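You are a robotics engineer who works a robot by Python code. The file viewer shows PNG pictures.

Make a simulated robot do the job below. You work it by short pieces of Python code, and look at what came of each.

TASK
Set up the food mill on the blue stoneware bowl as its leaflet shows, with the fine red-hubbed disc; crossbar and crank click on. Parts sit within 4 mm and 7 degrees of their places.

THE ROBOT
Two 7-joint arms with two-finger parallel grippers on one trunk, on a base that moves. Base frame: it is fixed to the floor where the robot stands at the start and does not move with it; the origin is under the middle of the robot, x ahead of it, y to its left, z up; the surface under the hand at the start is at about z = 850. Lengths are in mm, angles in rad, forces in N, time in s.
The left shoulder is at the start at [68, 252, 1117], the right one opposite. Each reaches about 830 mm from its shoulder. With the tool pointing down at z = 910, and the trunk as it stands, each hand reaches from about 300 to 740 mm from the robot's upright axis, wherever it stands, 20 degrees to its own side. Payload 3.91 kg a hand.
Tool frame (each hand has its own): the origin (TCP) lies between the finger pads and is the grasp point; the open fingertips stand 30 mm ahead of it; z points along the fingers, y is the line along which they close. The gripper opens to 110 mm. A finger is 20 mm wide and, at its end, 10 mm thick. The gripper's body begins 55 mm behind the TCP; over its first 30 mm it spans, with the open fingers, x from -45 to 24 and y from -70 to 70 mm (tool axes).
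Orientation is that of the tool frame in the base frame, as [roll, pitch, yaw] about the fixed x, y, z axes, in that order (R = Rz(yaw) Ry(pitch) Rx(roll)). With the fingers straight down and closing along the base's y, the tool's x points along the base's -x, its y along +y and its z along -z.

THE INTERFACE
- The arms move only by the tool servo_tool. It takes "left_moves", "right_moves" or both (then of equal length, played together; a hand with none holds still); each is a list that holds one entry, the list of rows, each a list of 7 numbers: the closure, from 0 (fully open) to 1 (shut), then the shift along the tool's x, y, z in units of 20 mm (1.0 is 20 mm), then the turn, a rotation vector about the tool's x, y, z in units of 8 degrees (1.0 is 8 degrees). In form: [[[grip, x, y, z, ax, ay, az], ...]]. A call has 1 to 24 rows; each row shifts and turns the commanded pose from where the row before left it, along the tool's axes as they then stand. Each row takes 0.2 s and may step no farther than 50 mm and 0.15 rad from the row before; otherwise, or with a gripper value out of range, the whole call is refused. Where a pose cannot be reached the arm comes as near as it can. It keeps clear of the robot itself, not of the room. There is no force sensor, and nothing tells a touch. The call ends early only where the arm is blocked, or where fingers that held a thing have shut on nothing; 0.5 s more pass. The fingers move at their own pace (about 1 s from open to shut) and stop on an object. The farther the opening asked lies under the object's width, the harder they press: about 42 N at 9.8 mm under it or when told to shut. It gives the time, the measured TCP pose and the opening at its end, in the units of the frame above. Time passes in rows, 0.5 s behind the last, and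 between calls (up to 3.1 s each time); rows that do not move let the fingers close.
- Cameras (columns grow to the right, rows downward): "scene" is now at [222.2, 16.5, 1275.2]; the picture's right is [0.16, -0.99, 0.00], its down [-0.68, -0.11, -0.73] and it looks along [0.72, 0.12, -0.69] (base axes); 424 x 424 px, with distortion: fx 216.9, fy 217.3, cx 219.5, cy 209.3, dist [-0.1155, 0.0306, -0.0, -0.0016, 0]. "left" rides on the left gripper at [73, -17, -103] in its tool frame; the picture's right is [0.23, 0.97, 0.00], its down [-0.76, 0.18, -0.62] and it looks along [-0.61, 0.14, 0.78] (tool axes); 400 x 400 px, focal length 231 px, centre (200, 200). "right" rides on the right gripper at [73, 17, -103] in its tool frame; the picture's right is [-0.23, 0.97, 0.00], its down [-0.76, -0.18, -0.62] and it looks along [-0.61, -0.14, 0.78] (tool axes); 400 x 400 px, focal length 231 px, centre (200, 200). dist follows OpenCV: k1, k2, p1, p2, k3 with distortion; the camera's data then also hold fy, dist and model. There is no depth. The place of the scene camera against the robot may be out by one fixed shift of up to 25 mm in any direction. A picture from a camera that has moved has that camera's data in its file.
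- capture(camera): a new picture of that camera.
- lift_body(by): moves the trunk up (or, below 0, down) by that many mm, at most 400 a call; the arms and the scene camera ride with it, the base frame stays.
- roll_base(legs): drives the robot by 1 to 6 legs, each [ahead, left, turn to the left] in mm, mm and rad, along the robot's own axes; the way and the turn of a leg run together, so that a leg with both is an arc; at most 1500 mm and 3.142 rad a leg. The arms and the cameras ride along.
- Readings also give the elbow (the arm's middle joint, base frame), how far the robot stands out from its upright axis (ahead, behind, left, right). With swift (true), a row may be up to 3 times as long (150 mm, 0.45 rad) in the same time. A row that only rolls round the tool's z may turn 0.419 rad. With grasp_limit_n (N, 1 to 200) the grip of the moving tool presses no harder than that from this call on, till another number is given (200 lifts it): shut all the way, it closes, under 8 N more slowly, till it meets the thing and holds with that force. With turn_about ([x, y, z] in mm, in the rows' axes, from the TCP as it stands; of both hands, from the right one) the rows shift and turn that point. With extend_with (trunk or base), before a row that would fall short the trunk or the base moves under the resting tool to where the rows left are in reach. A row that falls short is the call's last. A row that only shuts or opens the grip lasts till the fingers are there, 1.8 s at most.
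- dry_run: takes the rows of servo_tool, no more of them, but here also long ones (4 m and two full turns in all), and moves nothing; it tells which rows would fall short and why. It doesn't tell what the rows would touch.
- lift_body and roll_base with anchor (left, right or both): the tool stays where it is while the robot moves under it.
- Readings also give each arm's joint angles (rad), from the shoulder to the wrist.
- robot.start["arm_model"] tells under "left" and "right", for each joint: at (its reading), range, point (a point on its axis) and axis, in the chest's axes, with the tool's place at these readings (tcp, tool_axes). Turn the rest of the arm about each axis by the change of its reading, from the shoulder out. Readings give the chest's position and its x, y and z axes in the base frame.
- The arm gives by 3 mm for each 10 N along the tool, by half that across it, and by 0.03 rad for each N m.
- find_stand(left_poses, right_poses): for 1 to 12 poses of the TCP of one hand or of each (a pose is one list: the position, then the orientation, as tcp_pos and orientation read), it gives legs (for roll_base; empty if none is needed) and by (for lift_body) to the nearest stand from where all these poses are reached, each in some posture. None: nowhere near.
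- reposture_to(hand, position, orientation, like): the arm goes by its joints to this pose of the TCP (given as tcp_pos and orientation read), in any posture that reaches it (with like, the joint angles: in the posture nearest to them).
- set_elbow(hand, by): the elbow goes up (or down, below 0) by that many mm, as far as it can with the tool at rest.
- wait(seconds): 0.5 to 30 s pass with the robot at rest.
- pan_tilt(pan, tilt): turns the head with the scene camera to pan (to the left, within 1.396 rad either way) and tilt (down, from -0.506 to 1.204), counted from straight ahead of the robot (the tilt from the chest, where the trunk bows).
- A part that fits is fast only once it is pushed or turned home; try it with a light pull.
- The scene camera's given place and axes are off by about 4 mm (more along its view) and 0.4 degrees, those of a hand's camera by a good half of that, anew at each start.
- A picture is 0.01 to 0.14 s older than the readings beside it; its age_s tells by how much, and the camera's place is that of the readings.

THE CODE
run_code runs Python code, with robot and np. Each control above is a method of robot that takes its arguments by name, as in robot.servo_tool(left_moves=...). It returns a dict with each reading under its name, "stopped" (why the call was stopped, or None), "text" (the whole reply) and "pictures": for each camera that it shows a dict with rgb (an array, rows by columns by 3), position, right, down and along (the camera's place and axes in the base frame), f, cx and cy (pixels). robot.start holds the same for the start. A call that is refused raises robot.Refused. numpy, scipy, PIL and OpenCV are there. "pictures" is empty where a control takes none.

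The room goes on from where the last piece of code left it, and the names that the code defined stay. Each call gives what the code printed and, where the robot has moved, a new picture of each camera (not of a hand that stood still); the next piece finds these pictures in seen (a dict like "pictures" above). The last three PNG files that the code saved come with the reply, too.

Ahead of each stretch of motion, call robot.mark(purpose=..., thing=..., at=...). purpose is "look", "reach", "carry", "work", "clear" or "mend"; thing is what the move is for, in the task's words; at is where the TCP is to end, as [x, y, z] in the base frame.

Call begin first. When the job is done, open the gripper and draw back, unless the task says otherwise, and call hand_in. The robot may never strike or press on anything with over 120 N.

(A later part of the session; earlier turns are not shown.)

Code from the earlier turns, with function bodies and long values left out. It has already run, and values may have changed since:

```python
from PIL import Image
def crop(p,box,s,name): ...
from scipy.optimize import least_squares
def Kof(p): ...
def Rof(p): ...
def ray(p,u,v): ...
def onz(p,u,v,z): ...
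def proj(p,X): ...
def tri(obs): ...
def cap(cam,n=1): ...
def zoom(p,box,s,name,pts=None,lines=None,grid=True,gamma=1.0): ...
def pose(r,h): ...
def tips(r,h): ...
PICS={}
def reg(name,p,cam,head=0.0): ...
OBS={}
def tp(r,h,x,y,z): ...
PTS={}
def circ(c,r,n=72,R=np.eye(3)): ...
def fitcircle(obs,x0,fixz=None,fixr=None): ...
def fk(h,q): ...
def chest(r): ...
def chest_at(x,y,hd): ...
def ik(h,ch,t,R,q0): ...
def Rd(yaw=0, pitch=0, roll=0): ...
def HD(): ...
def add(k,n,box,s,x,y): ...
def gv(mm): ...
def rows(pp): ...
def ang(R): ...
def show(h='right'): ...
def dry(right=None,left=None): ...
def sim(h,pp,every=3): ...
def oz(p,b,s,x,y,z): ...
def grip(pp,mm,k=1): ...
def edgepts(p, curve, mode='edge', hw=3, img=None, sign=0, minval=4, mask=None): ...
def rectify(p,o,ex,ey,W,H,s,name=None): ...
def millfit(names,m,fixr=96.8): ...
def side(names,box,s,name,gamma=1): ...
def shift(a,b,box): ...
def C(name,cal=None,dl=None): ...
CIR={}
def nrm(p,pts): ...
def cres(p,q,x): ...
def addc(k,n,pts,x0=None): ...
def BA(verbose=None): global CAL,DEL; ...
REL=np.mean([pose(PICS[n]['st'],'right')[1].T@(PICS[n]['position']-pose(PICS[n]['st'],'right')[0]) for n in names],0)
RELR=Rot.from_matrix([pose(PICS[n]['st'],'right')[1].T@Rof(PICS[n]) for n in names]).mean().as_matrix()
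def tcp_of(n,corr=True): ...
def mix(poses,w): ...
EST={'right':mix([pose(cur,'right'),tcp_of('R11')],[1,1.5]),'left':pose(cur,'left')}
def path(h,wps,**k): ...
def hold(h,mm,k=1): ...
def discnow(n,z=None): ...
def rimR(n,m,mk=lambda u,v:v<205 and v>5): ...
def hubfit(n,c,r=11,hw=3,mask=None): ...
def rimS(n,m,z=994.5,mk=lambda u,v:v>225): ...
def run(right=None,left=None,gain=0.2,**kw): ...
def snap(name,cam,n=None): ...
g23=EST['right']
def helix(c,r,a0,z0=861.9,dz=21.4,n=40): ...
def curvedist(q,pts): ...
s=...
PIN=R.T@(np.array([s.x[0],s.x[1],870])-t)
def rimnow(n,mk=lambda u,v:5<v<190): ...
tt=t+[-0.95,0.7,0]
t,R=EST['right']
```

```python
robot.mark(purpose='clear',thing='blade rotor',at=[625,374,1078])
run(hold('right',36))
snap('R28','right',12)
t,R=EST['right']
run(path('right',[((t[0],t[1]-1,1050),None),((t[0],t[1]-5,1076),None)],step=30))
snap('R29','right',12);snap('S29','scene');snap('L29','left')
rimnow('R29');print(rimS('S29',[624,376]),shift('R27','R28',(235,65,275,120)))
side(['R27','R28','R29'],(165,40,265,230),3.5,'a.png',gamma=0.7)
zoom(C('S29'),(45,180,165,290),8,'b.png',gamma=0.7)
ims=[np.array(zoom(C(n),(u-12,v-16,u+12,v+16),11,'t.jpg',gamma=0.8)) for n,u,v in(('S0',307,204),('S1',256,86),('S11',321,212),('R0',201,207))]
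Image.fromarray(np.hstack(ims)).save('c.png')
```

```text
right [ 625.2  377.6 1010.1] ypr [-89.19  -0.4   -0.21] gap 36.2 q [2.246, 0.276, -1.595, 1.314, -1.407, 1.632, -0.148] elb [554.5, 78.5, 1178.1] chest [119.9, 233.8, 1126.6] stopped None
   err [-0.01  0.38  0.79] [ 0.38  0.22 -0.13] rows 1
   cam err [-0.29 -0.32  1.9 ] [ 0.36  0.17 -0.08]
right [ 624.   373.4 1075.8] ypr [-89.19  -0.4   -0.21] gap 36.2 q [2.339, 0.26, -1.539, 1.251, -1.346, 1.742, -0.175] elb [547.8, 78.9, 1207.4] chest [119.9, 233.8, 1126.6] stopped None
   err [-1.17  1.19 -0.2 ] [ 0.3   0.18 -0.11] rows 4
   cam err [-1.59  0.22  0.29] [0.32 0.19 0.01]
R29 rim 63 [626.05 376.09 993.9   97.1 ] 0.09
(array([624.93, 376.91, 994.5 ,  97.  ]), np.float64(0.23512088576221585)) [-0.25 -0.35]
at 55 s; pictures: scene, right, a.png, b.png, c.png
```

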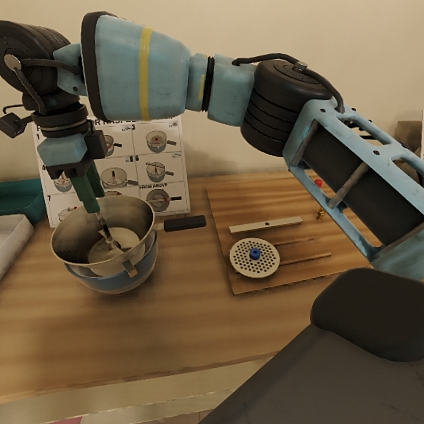

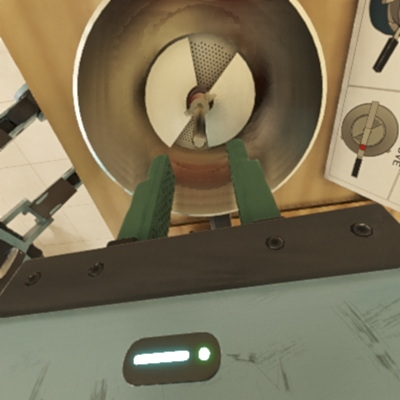

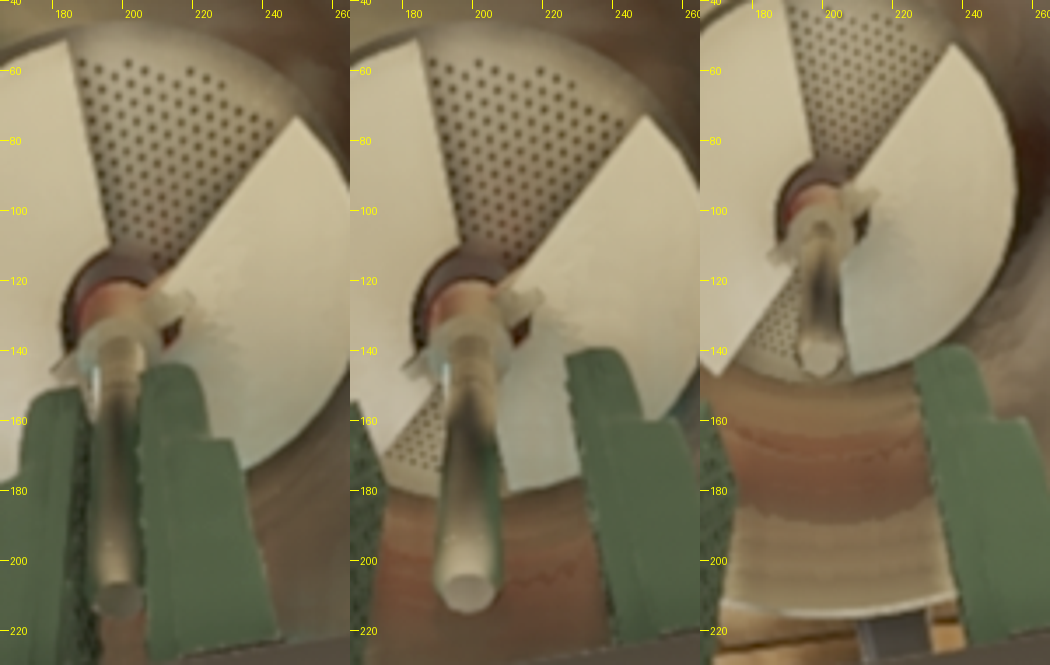

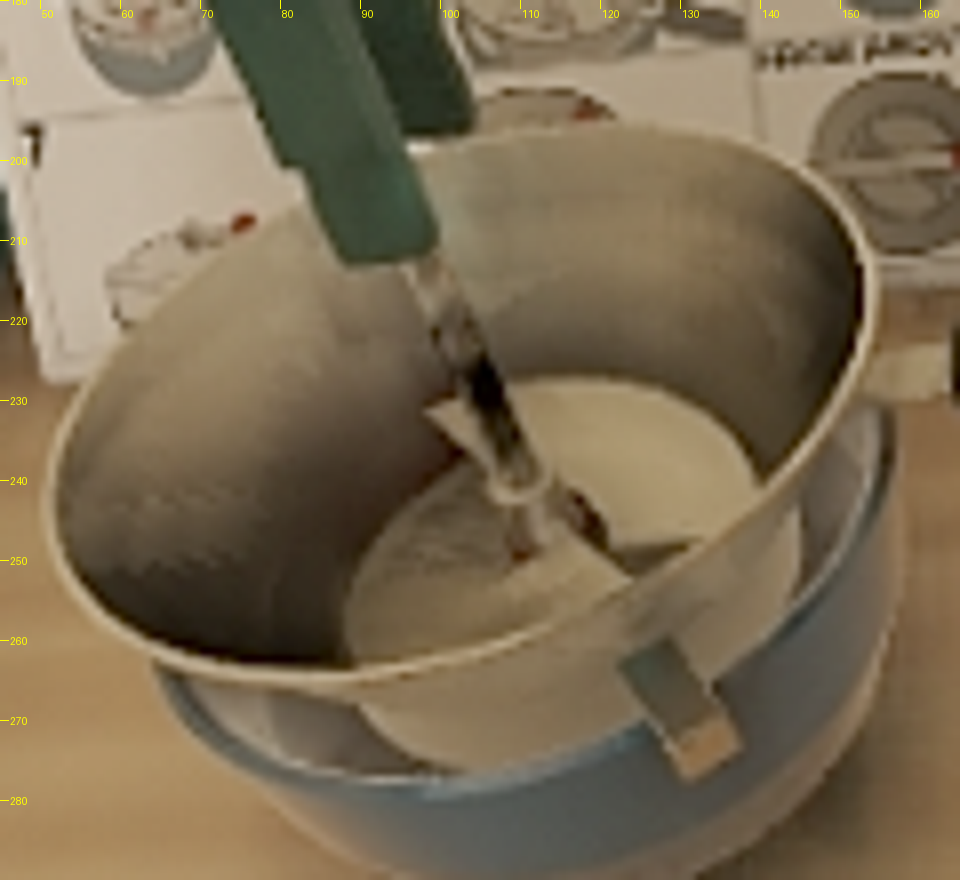

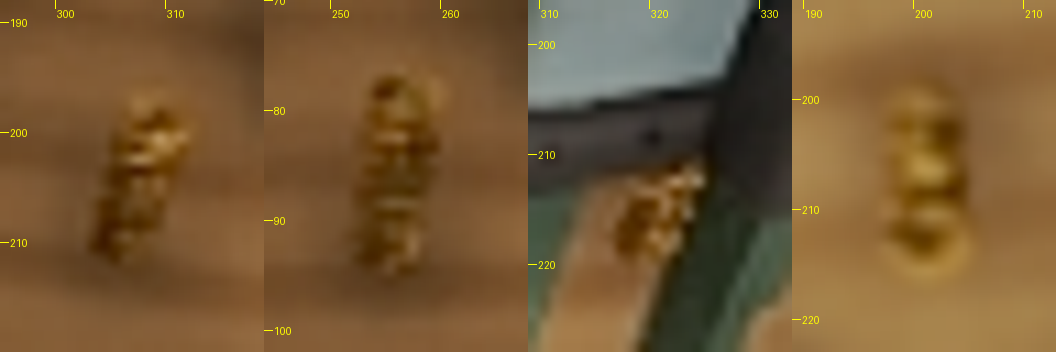

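```python
def fixpic(name):
    p=PICS[name];t,_=p['est'];R=mix([(t,p['raw'][1]@RELR.T),pose(p['st'],'right')],[1,1])[1]
    p['position']=t+R@REL;p['right'],p['down'],p['along']=(R@RELR).T;p['est']=(t,R)
for n in PICS:
    if 'est' in PICS[n]: fixpic(n)
_snap2=snap
def snap(name,cam,n=None):
    _snap2(name,cam,n)
    if cam=='right': fixpic(name)
    return C(name)
top=tri([(C('S0'),308.5,199),(C('S1'),256.5,79.5),(C('R0'),201.2,212.6),(C('S3'),322.7,208)]);bot=tri([(C('S0'),306,209.8),(C('S1'),255.3,92.5),(C('R0'),200.8,202.2),(C('S3'),319.5,217.5)]);print(top,bot)
SP=(top[0]+bot[0])/2
robot.mark(purpose='reach',thing='spring',at=[SP[0],SP[1],905])
pp=path('right',[((640,250,1076),Rd(-90)),((SP[0]-4,SP[1]+45,1000),Rd(-90)),((SP[0],SP[1],955),Rd(-90),44)],blend=1.5,step=45)
sim('right',pp,4);dry(pp)
```

```text
(array([ 677.62, -166.44,  897.27]), [array([0.56, 0.21]), array([ 0.1 , -0.32]), array([ 0.49, -0.22]), array([-0.25,  0.04])]) (array([ 677.87, -168.58,  859.57]), [array([ 0.1 , -0.26]), array([ 0.1 , -0.34]), array([-0.1 , -0.27]), array([-0.17,  0.34])])
0 [ 624.89  372.33 1076.02] [-89.08  -0.16  -0.07] [ 2.34  0.26 -1.54  1.25 -1.35  1.74 -0.18] 0.0 [ 547.64   79.13 1206.17]
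4 [ 640.18  240.1  1069.53] [-89.84  -0.03  -0.01] [ 2.34  0.65 -1.54  1.6  -1.34  1.76 -0.2 ] 0.0 [ 553.43  -48.98 1194.72]
8 [ 656.13   71.95 1039.65] [-90.  -0.  -0.] [ 2.32  1.1  -1.55  1.81 -1.4   1.78 -0.44] 0.0 [ 501.47 -186.35 1161.65]
12 [670.99 -92.24 997.52] [-90.  -0.   0.] [ 2.28  1.45 -1.59  1.76 -1.51  1.75 -0.86] 0.0 [ 422.77 -266.79 1130.9 ]
15 [ 677.75 -167.51  955.  ] [-90.  -0.   0.] [ 2.22  1.56 -1.64  1.65 -1.56  1.65 -1.08] 0.0 [ 393.42 -285.13 1120.11]
every row is in reach
at 55 s; pictures: scene
```

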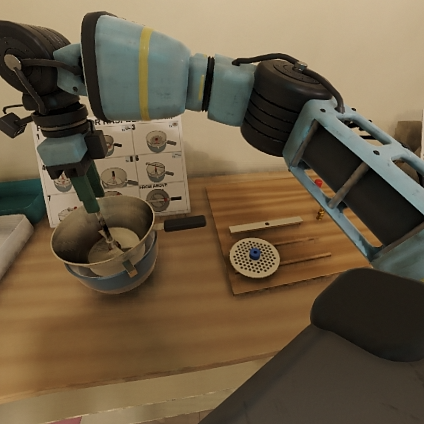

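```python
run(pp)
snap('R30','right',12);snap('S30','scene');snap('L30','left')
zoom(C('R30'),(165,105,235,175),14,'a.png',gamma=0.8,pts=[top[0],bot[0]])
zoom(C('R30'),(240,100,400,220),6.5,'b.png',gamma=0.8)
zoom(C('S30'),(75,195,135,260),15,'c.png',gamma=0.7)
```

```text
right [ 678.6 -168.   955.1] ypr [-89.7    0.06  -0.03] gap 45.1 q [2.196, 1.557, -1.613, 1.646, -1.562, 1.656, -1.089] elb [393.3, -285.0, 1118.6] chest [120.6, 234.9, 1127.0] stopped None
   err [ 0.85 -0.49  0.1 ] [-0.06  0.03  0.3 ] rows 15
   cam err [ 1.23 -2.26  0.82] [-0.04  0.04  0.28]
at 59 s; pictures: scene, right, a.png, b.png, c.png
```

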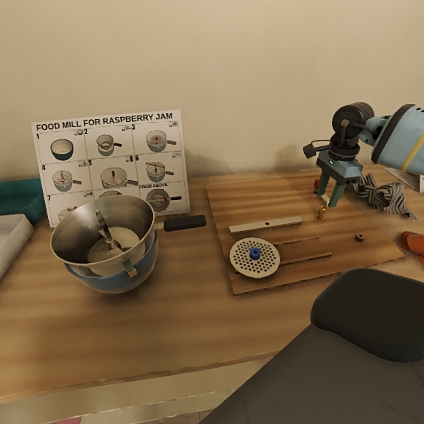

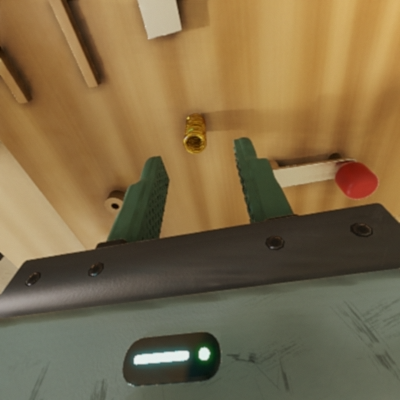

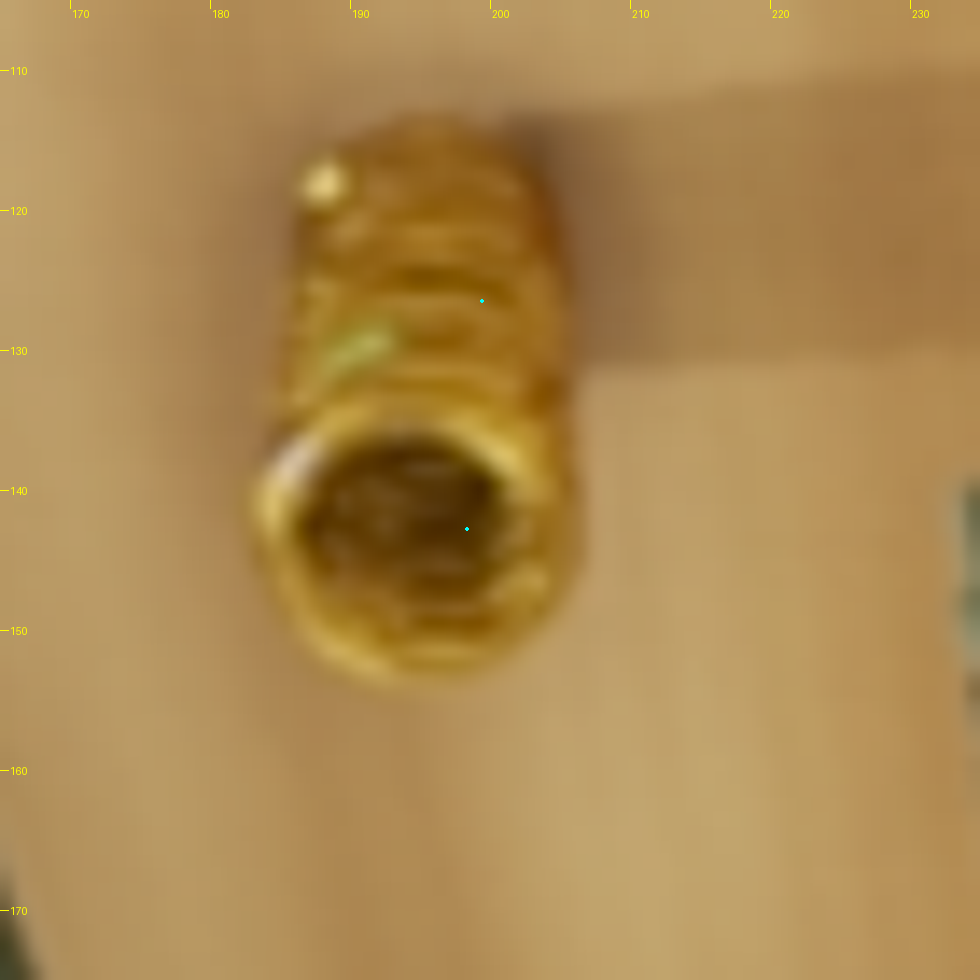

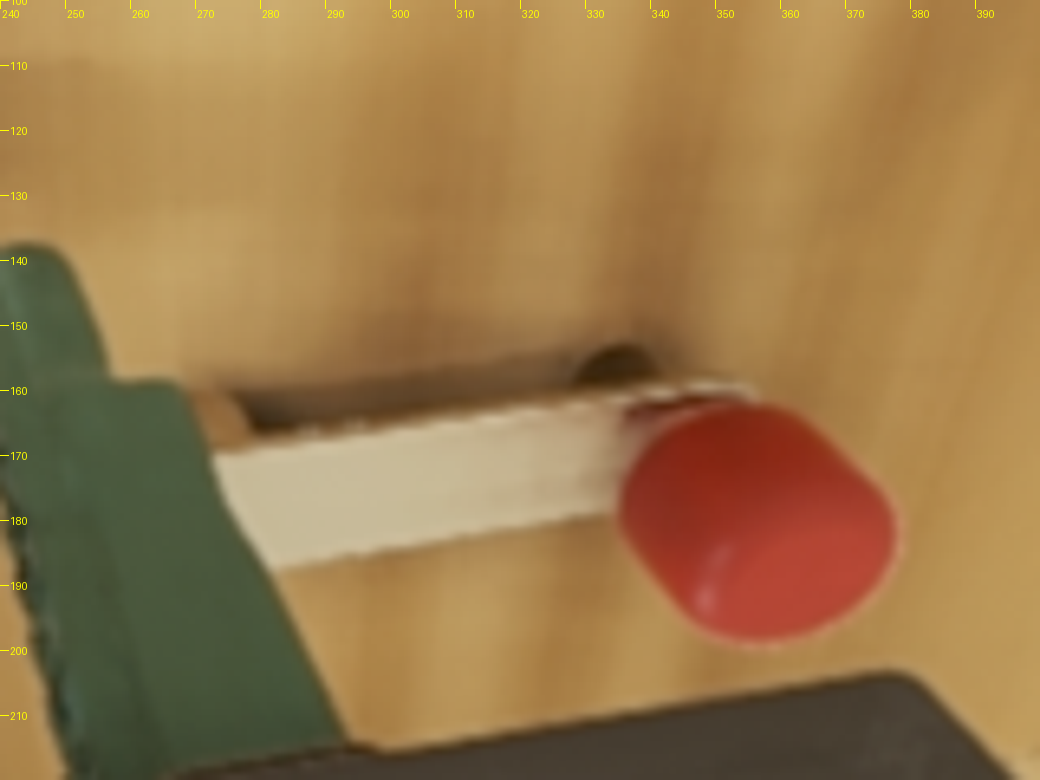

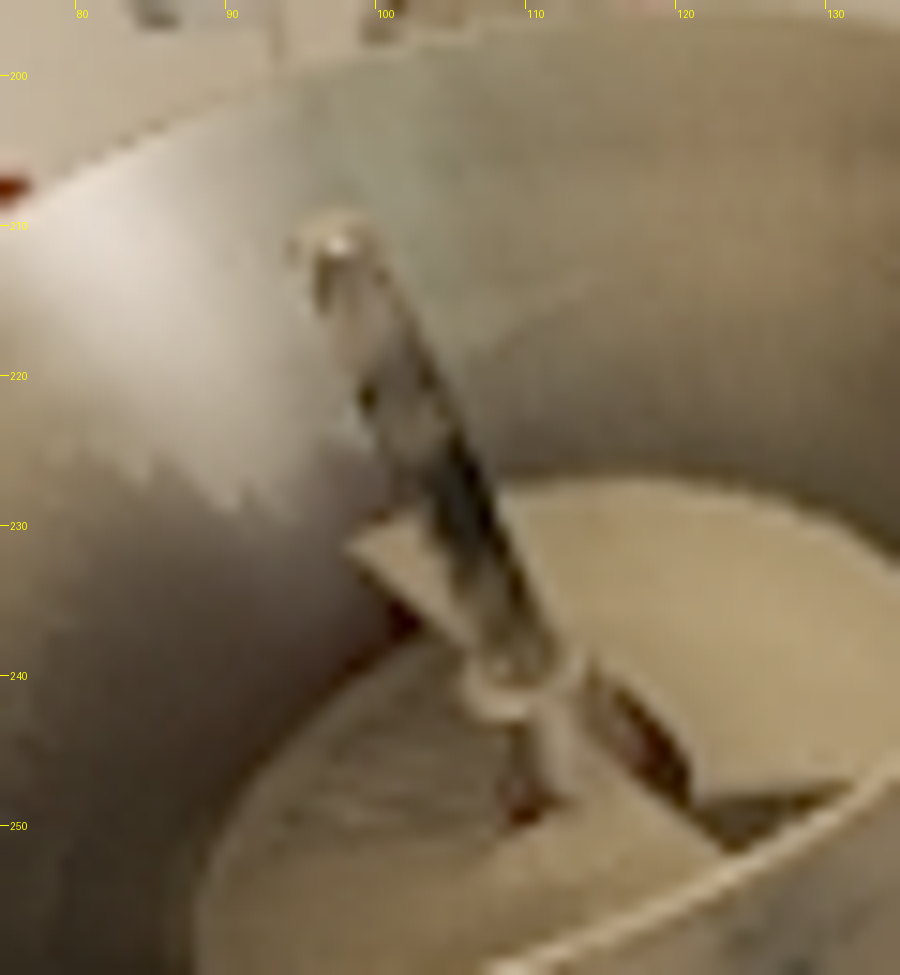

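```python
R30=C('R30');b=(165,105)
top=tri([(C('S0'),308.5,199),(C('S1'),256.5,79.5),(C('R0'),201.2,212.6),(C('S3'),322.7,208)]+[(R30,194.8,143.5)]*4);print(top)
tp_=np.array([(252,520),(275,600),(330,663),(420,690),(510,665),(570,595),(586,540),(270,460),(330,408),(400,393)])/14+b
bt=np.array([(298,190),(345,140),(430,113),(510,145),(555,205)])/14+b
for z in (897,900,903): print(z,fitcircle([(R30,tp_)],[675,-167,z,8.5],fixz=z))
print(fitcircle([(R30,bt)],[675,-167,856.5,8.5],fixz=856.5,fixr=8.6))
OBS['shaft2']=[('R28',165+(468-350)/3.5,40+593/3.5),('R29',165+(822-700)/3.5,40+360/3.5),('S30',75+336/15,195+230/15)]
print(tri([(C(n),u,v) for n,u,v in OBS['shaft2']]))
side(['R28'],(180,190,220,230),12,'a.png',gamma=0.8);side(['R29'],(180,120,220,160),12,'b.png',gamma=1)
```

```text
(array([ 675.29, -165.52,  899.2 ]), [array([0.53, 0.18]), array([ 0.02, -0.44]), array([ 0.67, -0.48]), array([0.13, 0.05]), array([ 0.21, -0.08]), array([ 0.21, -0.08]), array([ 0.21, -0.08]), array([ 0.21, -0.08])])
897 (array([ 674.89, -166.71,  897.  ,    8.73]), np.float64(0.22433203903251533))
900 (array([ 675.27, -165.36,  900.  ,    8.57]), np.float64(0.22432702508950025))
903 (array([ 675.64, -164.02,  903.  ,    8.41]), np.float64(0.22432709815251795))
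(array([ 674.77, -165.87,  856.5 ,    8.6 ]), np.float64(0.08541937192696201))
(array([ 625.96,  378.31, 1027.79]), [array([1.09, 0.35]), array([-0.64, -0.15]), array([-0.03,  0.06])])
at 59 s; pictures: a.png, b.png
```

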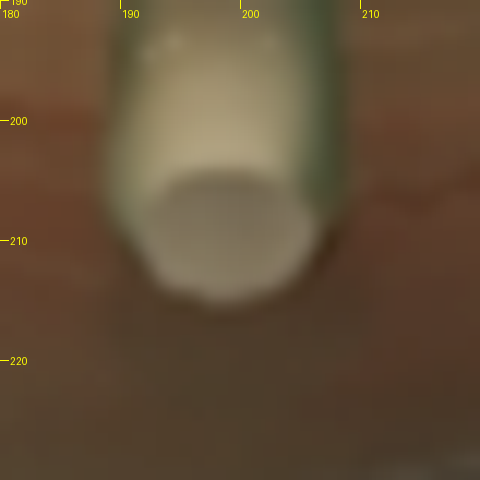

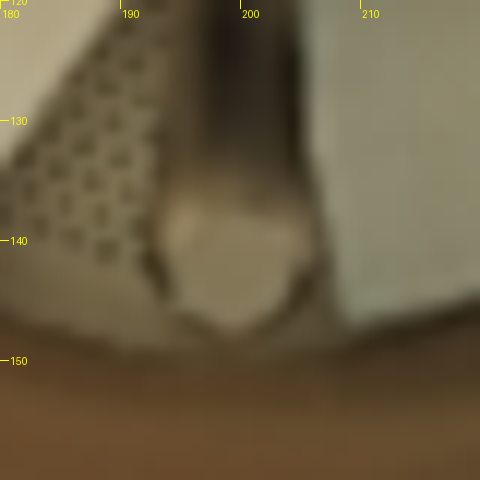

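```python
SP=np.array([675.0,-165.7,855.5])
robot.mark(purpose='reach',thing='spring',at=[675,-165.7,900])
EST['right']=PICS['R30']['est']
run(grip(path('right',[((675,-165.7,935),Rd(-90)),((675,-165.7,900),Rd(-90),30)],step=20),0),grasp_limit_n=15)
snap('R31','right',12);snap('S31','scene')
zoom(C('R31'),(165,125,235,215),11,'a.png',gamma=0.8,lines=[circ(SP+[0,0,1],8.6),circ(SP+[0,0,43.5],8.6)])
zoom(C('R31'),(0,0,400,260),2.6,'b.png',gamma=0.8)
```

```text
right [ 675.5 -166.2  901.5] ypr [-90.27   0.17   0.09] gap 17.7 q [2.089, 1.566, -1.665, 1.67, -1.581, 1.497, -1.063] elb [392.4, -282.6, 1115.2] chest [120.6, 234.9, 1127.0] stopped None
   err [ 0.5 -0.5  1.5] [-0.17 -0.09 -0.27] rows 5
   cam err [-0.22 -0.35  1.17] [-0.16  0.01 -0.22]
at 62 s; pictures: scene, right, a.png, b.png
```

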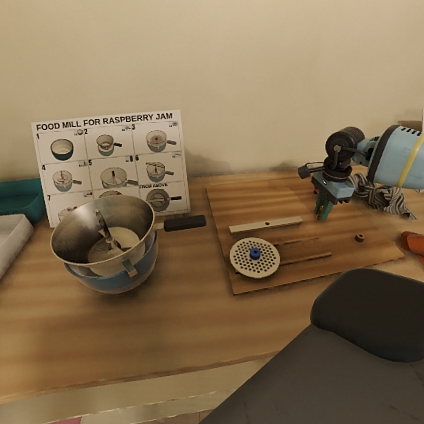

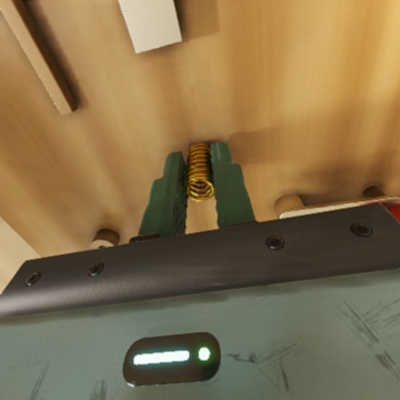

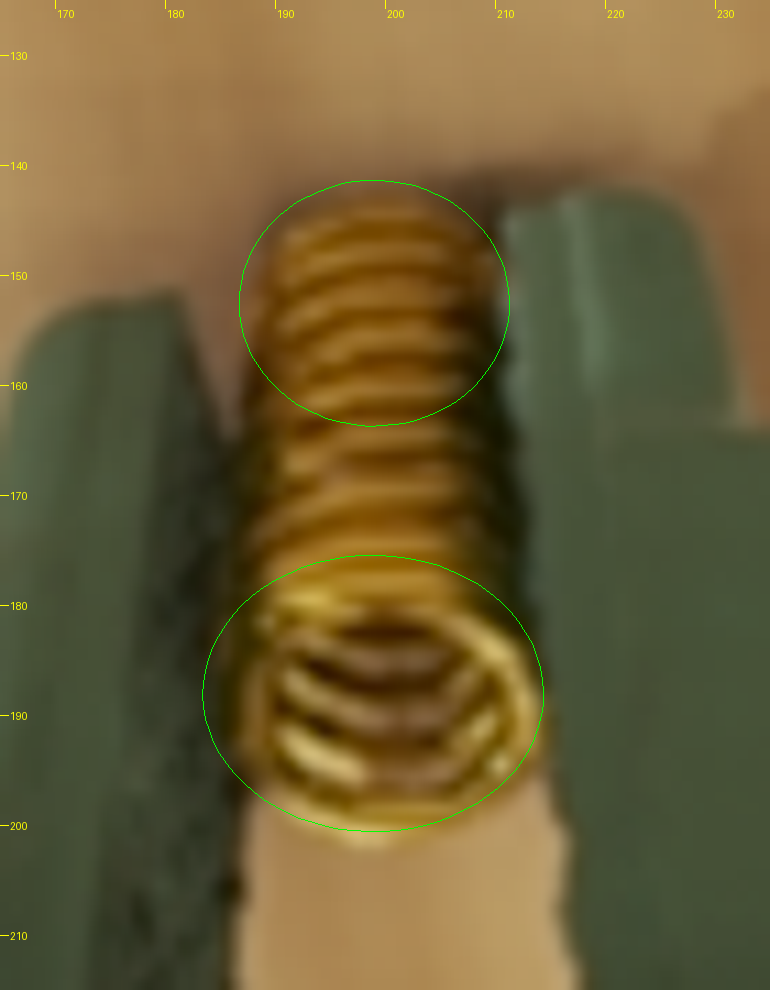

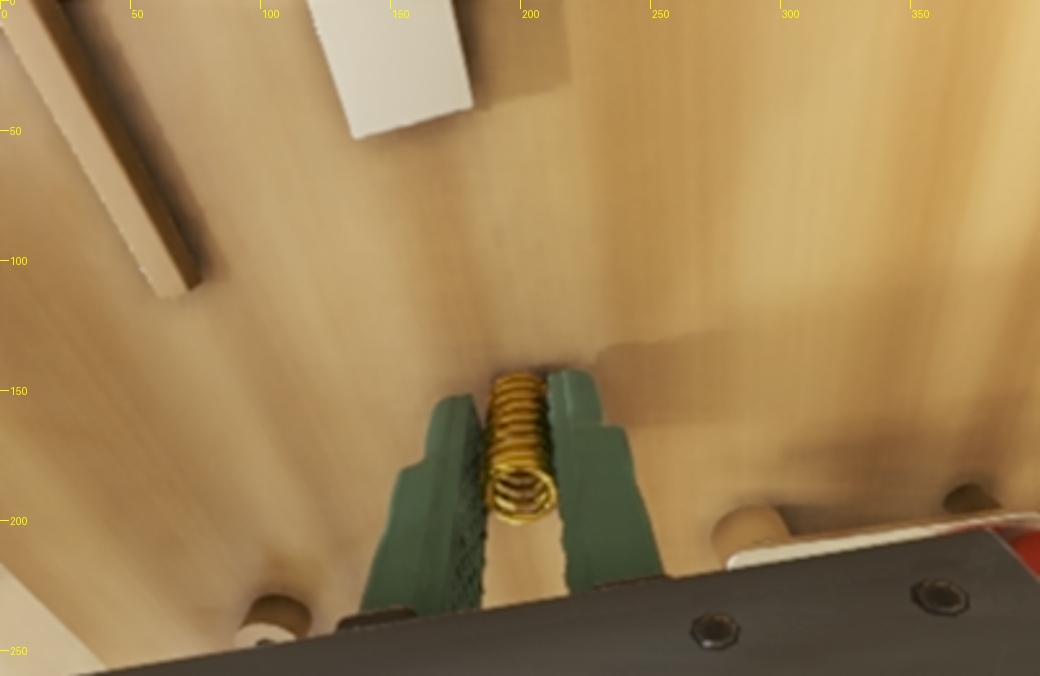

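```python
R31=C('R31');b=(165,125);t,R=PICS['R31']['est']
tp_=np.array([(243,715),(262,780),(315,830),(375,848),(460,825),(520,780),(538,715),(515,640),(460,600),(320,590),(265,625)])/11+b
bt=np.array([(275,245),(320,213),(385,200),(440,213),(485,255),(262,320)])/11+b
a,_=fitcircle([(R31,tp_)],[675,-166,898,8.5],fixz=898);c,_=fitcircle([(R31,bt)],[675,-166,856.5,8.5],fixz=856.5,fixr=a[3]);print(a,c)
SPT=R.T@(a[:3]-t);SPB=R.T@(c[:3]-t);print(SPT,SPB)
robot.mark(purpose='carry',thing='spring',at=[626,378,994])
t,R=EST['right']
pp=path('right',[(t+[0,5,60],None),((645,170,1095),Rd(-90)),((625.6,378.7,1101),Rd(-90))],blend=1.0,step=43)
run(pp)
snap('R32','right',16);snap('S32','scene');snap('L32','left')
rimnow('R32')
t,R=PICS['R32']['est'];print(t+R@SPB)
side(['R31','R32'],(175,115,225,210),10,'a.png',gamma=0.9)
zoom(C('S32'),(65,165,125,235),14,'b.png',gamma=0.8,pts=[t+R@SPB,[626,378.3,1027.5]])
```

```text
[ 675.19 -167.64  898.      8.08] [ 675.19 -166.5   856.5     8.08]
[-1.85  0.18  2.27] [-0.59  0.15 43.76]
right [ 626.4  382.1 1101. ] ypr [-90.27   0.29   0.02] gap 17.7 q [2.388, 0.211, -1.545, 1.159, -1.321, 1.782, -0.192] elb [541.1, 94.8, 1221.6] chest [120.6, 234.9, 1126.8] stopped None
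   err [0.8 3.4 0. ] [-0.29 -0.02 -0.27] rows 17
   cam err [ 0.9   0.88 -0.4 ] [-0.37 -0.09 -0.18]
R32 rim 75 [624.15 375.83 994.28  97.1 ] 0.08
[ 625.96  378.24 1057.19]
at 65 s; pictures: scene, right, a.png, b.png
```

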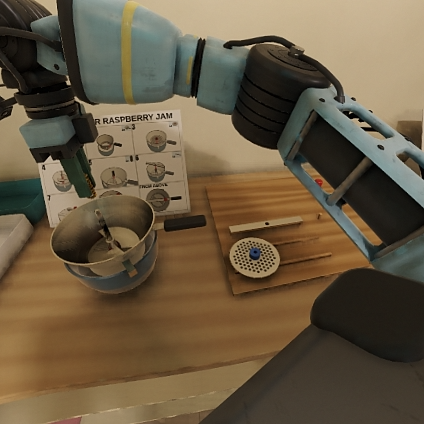

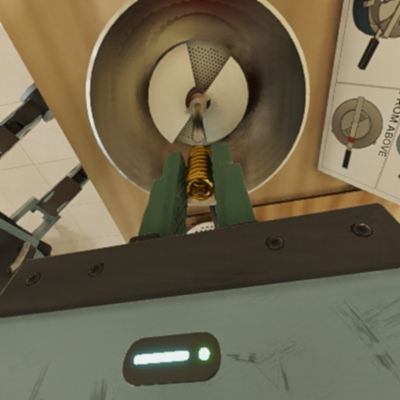

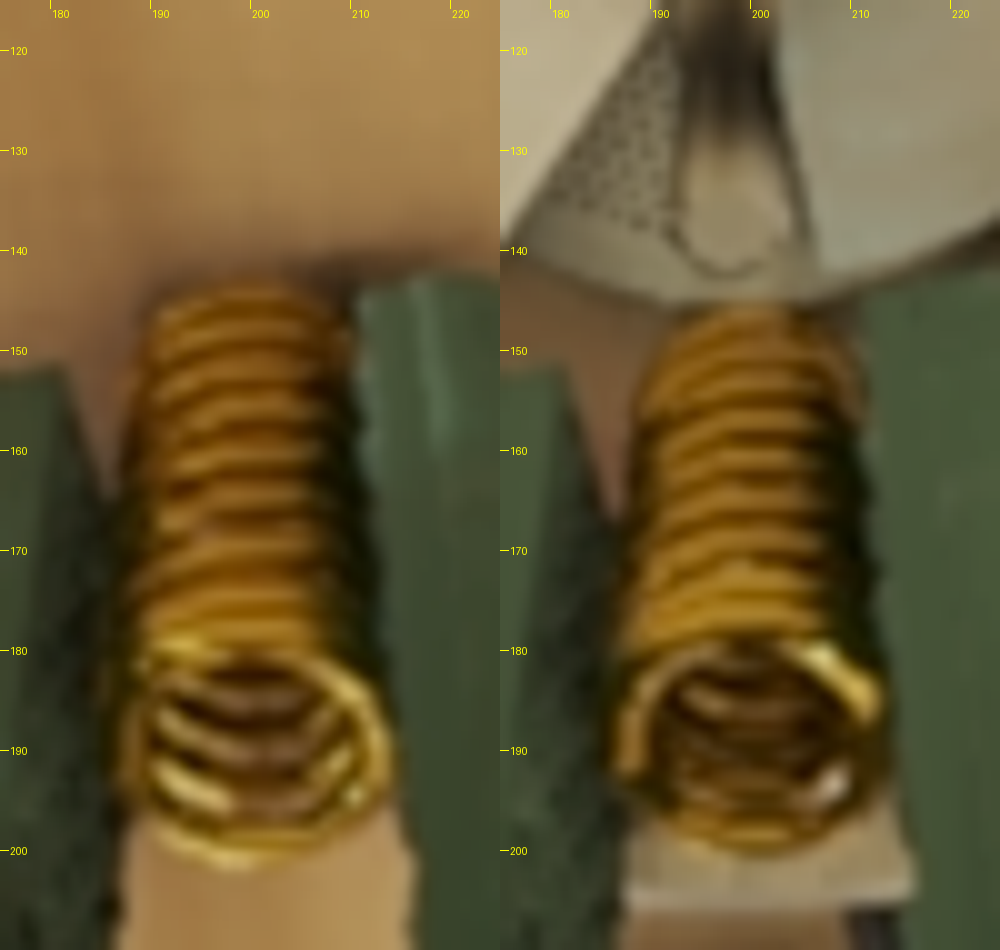

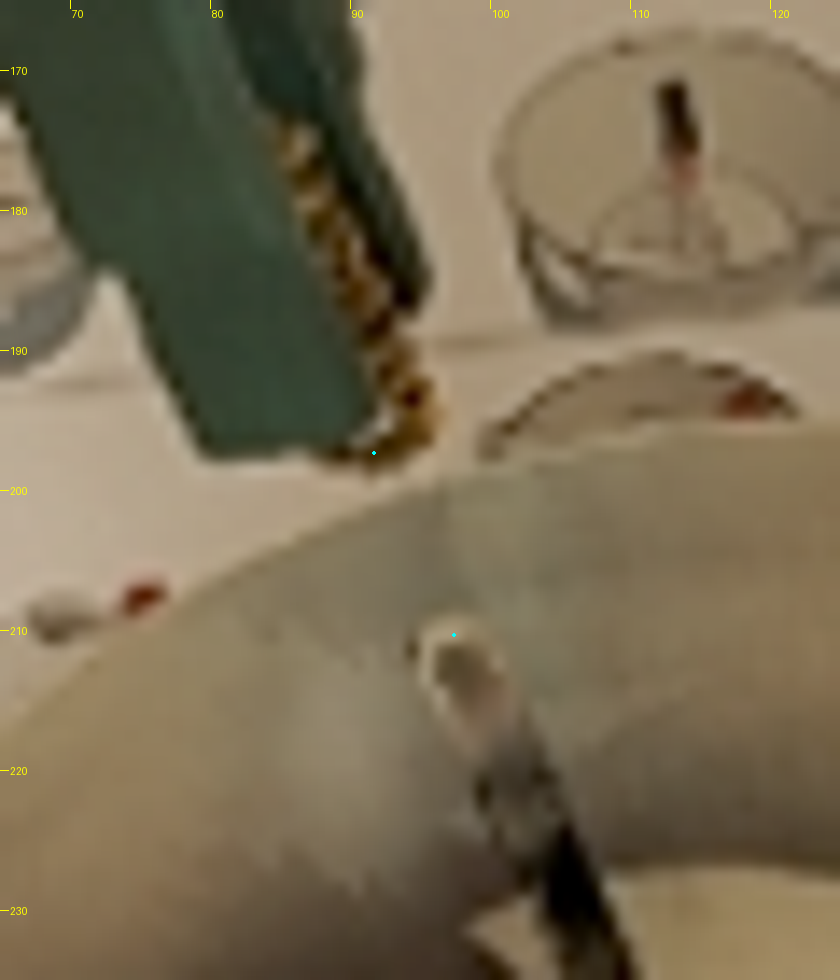

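```python
R32=C('R32');t,R=PICS['R32']['est']
def stretch(n,box,s,name,lines=None,pts=None,lo=1,hi=99.5):
    p=dict(C(n));a=p['rgb'].astype(float);sub=a[box[1]:box[3],box[0]:box[2]];l,h=np.percentile(sub,lo),np.percentile(sub,hi)
    p['rgb']=np.clip((a-l)/(h-l)*255,0,255).astype(np.uint8);return zoom(p,box,s,name,lines=lines,pts=pts)
for n in('R31','R32'):
    p=C(n);t,R=PICS[n]['est'];a=p['rgb'].astype(float);sat=100*(a[...,0]-a[...,2])/(a[...,0]+5)
    e=edgepts(p,circ(t+R@SPB,8.1,60),hw=3.5,img=sat,sign=-1,mask=lambda u,v:v<152,minval=2)
    c,er=fitcircle([(p,e)],list(t+R@SPB)+[8.1],fixz=(t+R@SPB)[2],fixr=8.2);print(n,len(e),c,er,R.T@(c[:3]-t))
SPB=R.T@(c[:3]-t)
sh=onz(R32,197.8,137.4,1027.3);print('shaft',sh,'spring',c)
print('R29 shaft-rim',onz(C('R29'),199.3,142.6,1027.3)[:2]-rimnow('R29')[:2],'R32',sh[:2]-rimnow('R32')[:2])
print('R28 shaft-rim',onz(C('R28'),198.8,209.7,1027.3)[:2]-rimnow('R28')[:2])
stretch('R32',(178,118,220,165),20,'a.png',lines=[circ(sh,3.9),circ(sh-[0,0,4],5),circ(c[:3],8.2)])
```

```text
R31 28 [ 675.22 -167.67  856.5     8.2 ] 0.8881426230515694 [-1.76  0.18 43.77]
R32 26 [ 626.24  376.83 1057.19    8.2 ] 0.3084492788133357 [-2.    0.43 43.77]
shaft [ 624.41  377.67 1027.3 ] spring [ 626.24  376.83 1057.19    8.2 ]
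R29 rim 63 [625.74 376.6  993.87  97.1 ] 0.09
R32 rim 75 [624.15 375.83 994.28  97.1 ] 0.08
R29 shaft-rim [0.24 1.56] R32 [0.25 1.84]
R28 rim 27 [625.25 377.01 993.7   97.1 ] 0.16
R28 shaft-rim [0.14 1.04]
at 65 s; pictures: a.png
```

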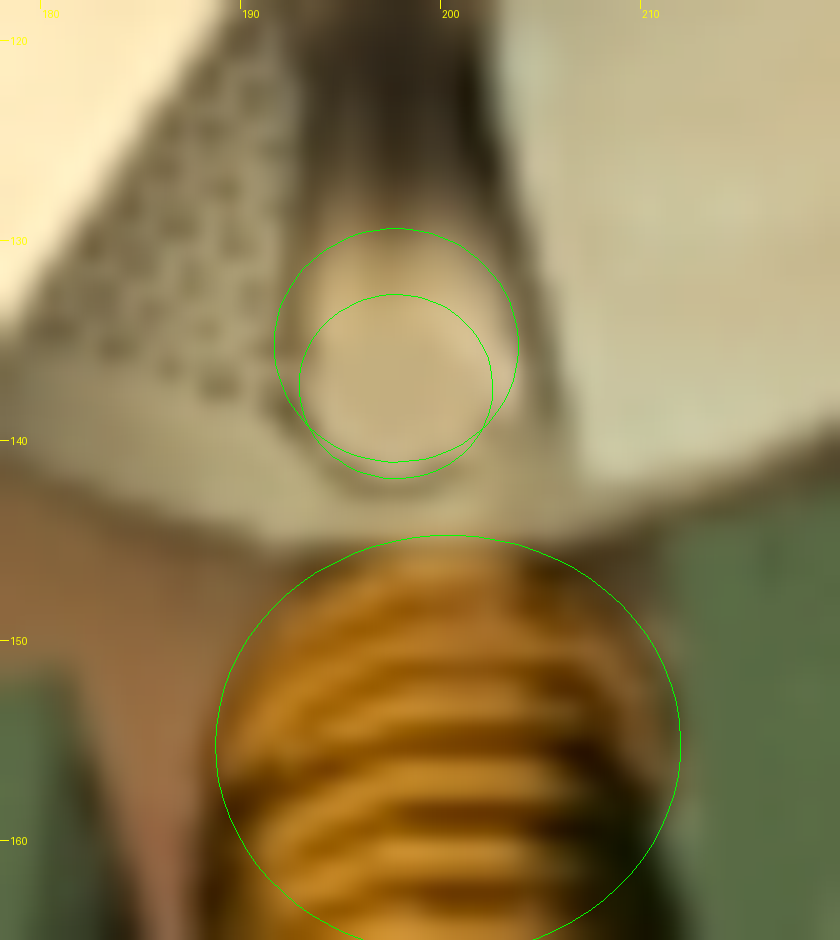

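```python
def rel(d,**k):
    t,R=EST['right'];return path('right',[(t+np.array(x,float),None) for x in np.atleast_2d(d)],**k)
EST['right']=PICS['R32']['est']
run(rel([-1.7,0.65,-24],step=12))
snap('R33','right',16);snap('S33','scene')
rm=rimnow('R33');t,R=PICS['R33']['est'];sh=np.r_[rm[:2]+[0.22,1.5],1027.3];print('shaft',sh,'spring',t+R@SPB,t+R@SPT)
stretch('R33',(178,118,220,165),20,'a.png',lines=[circ(sh,3.9),circ(sh-[0,0,4],5),circ(t+R@SPB,8.2)])
zoom(C('S33'),(65,165,125,235),14,'b.png',gamma=0.8)
```

```text
right [ 625.7  381.5 1076.2] ypr [-90.27   0.29   0.09] gap 17.7 q [2.351, 0.229, -1.557, 1.208, -1.34, 1.744, -0.169] elb [544.8, 88.4, 1209.7] chest [120.6, 234.9, 1126.8] stopped None
   err [ 1.63  1.77 -0.75] [ 0.04 -0.04 -0.04] rows 4
   cam err [ 3.23  0.25 -0.21] [ 0.01 -0.01 -0.01]
R33 rim 63 [623.66 376.75 994.03  97.1 ] 0.09
shaft [ 623.88  378.25 1027.3 ] spring [ 625.07  377.67 1033.11] [ 624.77  378.04 1074.61]
at 67 s; pictures: scene, right, a.png, b.png
```

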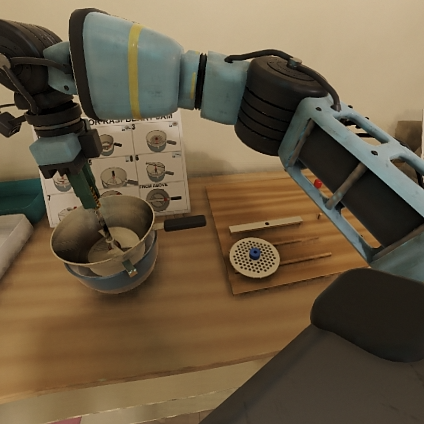

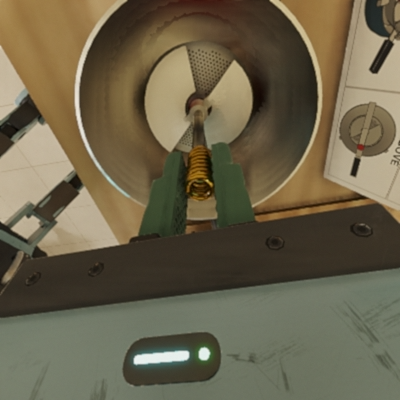

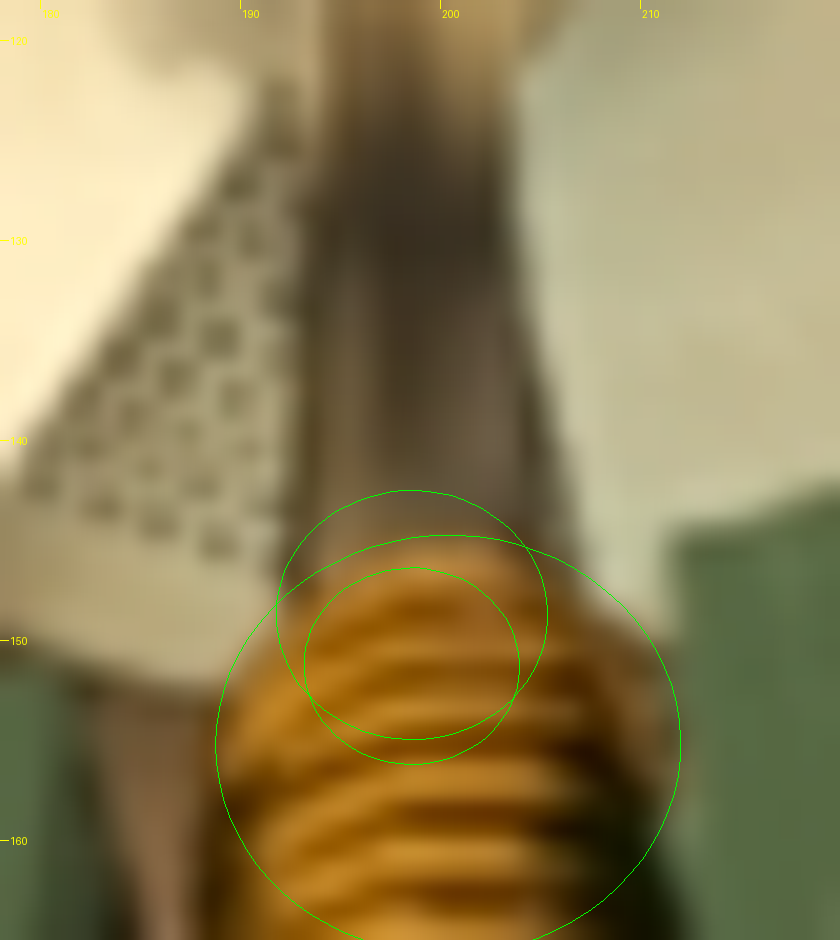

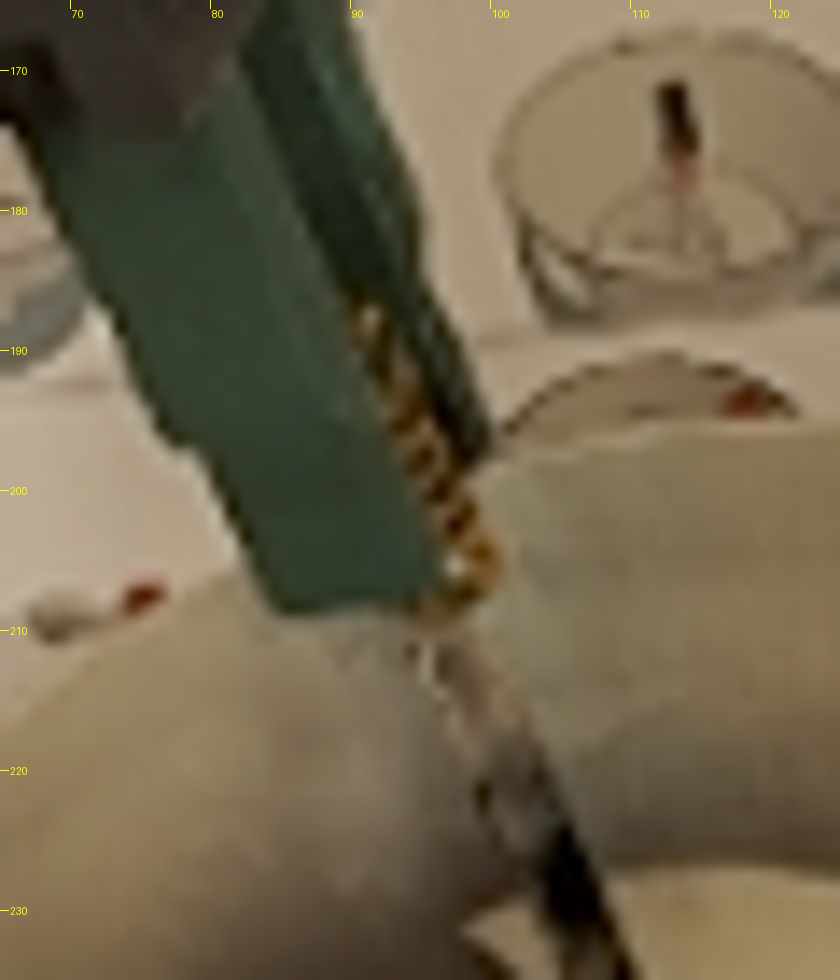

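```python
run(rel([[-1.0,0.5,-2],[-1.0,0.5,-18]],step=5))
snap('R34','right',12);snap('S34','scene')
rm=rimnow('R34');t,R=PICS['R34']['est'];sh=np.r_[rm[:2]+[0.22,1.5],1027.3];print('shaft',sh,'spring',t+R@SPB,t+R@SPT)
side(['R33','R34'],(175,105,225,210),10,'a.png',gamma=0.9)
```

```text
right [ 625.1  380.7 1059.4] ypr [-90.27   0.17   0.09] gap 17.7 q [2.327, 0.239, -1.567, 1.241, -1.356, 1.716, -0.152] elb [547.1, 88.3, 1196.7] chest [120.7, 234.9, 1126.8] stopped None
   err [1.51 0.3  0.53] [ 0.15 -0.03 -0.04] rows 5
   cam err [ 2.33 -0.97  1.18] [ 0.08 -0.01 -0.07]
R34 rim 57 [624.79 376.69 993.75  97.1 ] 0.08
shaft [ 625.01  378.19 1027.3 ] spring [ 624.47  378.15 1015.29] [ 624.17  378.45 1056.79]
at 68 s; pictures: scene, right, a.png
```

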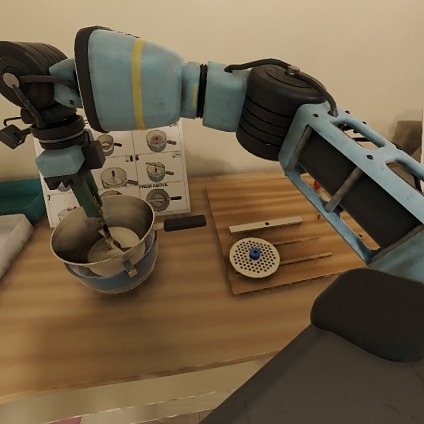

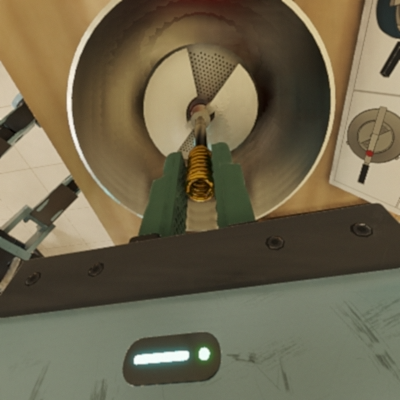

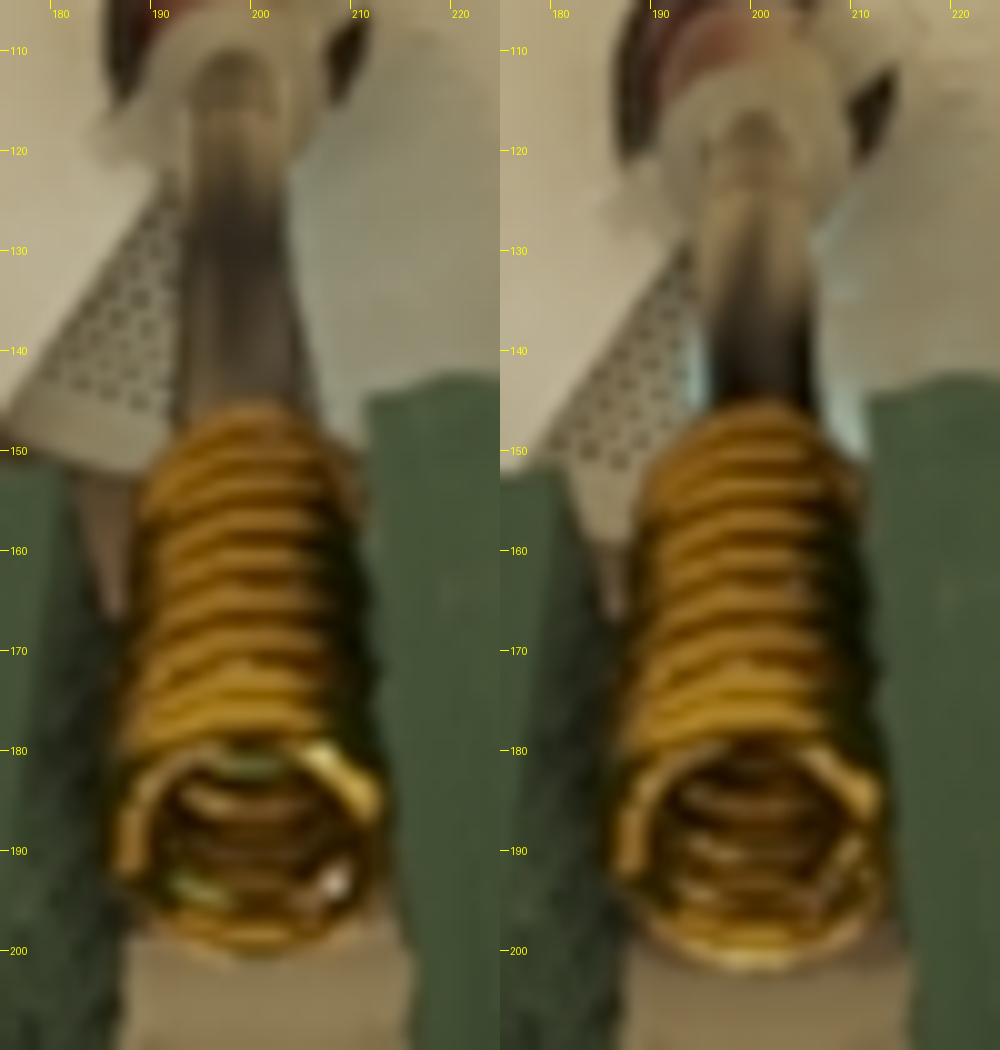

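```python
z=EST['right'][0][2]
run(rel([0.9,-0.5,994-z],step=16))
snap('R35','right',12);snap('S35','scene')
print(rimS('S35',[624,376]))
side(['R34','R35'],(170,105,230,240),8,'a.png',gamma=0.8)
```

```text
right [624.4 381.4 994.1] ypr [-90.27   0.17   0.02] gap 17.7 q [2.251, 0.26, -1.639, 1.306, -1.398, 1.6, -0.129] elb [556.0, 82.1, 1169.9] chest [119.5, 235.1, 1123.4] stopped None
   err [-0.49  1.59  0.1 ] [ 0.13  0.04 -0.03] rows 6
   cam err [1.17 0.85 0.66] [ 0.03 -0.08  0.03]
(array([624.51, 376.64, 994.5 ,  97.  ]), np.float64(0.4977036777268644))
at 69 s; pictures: scene, right, a.png
```

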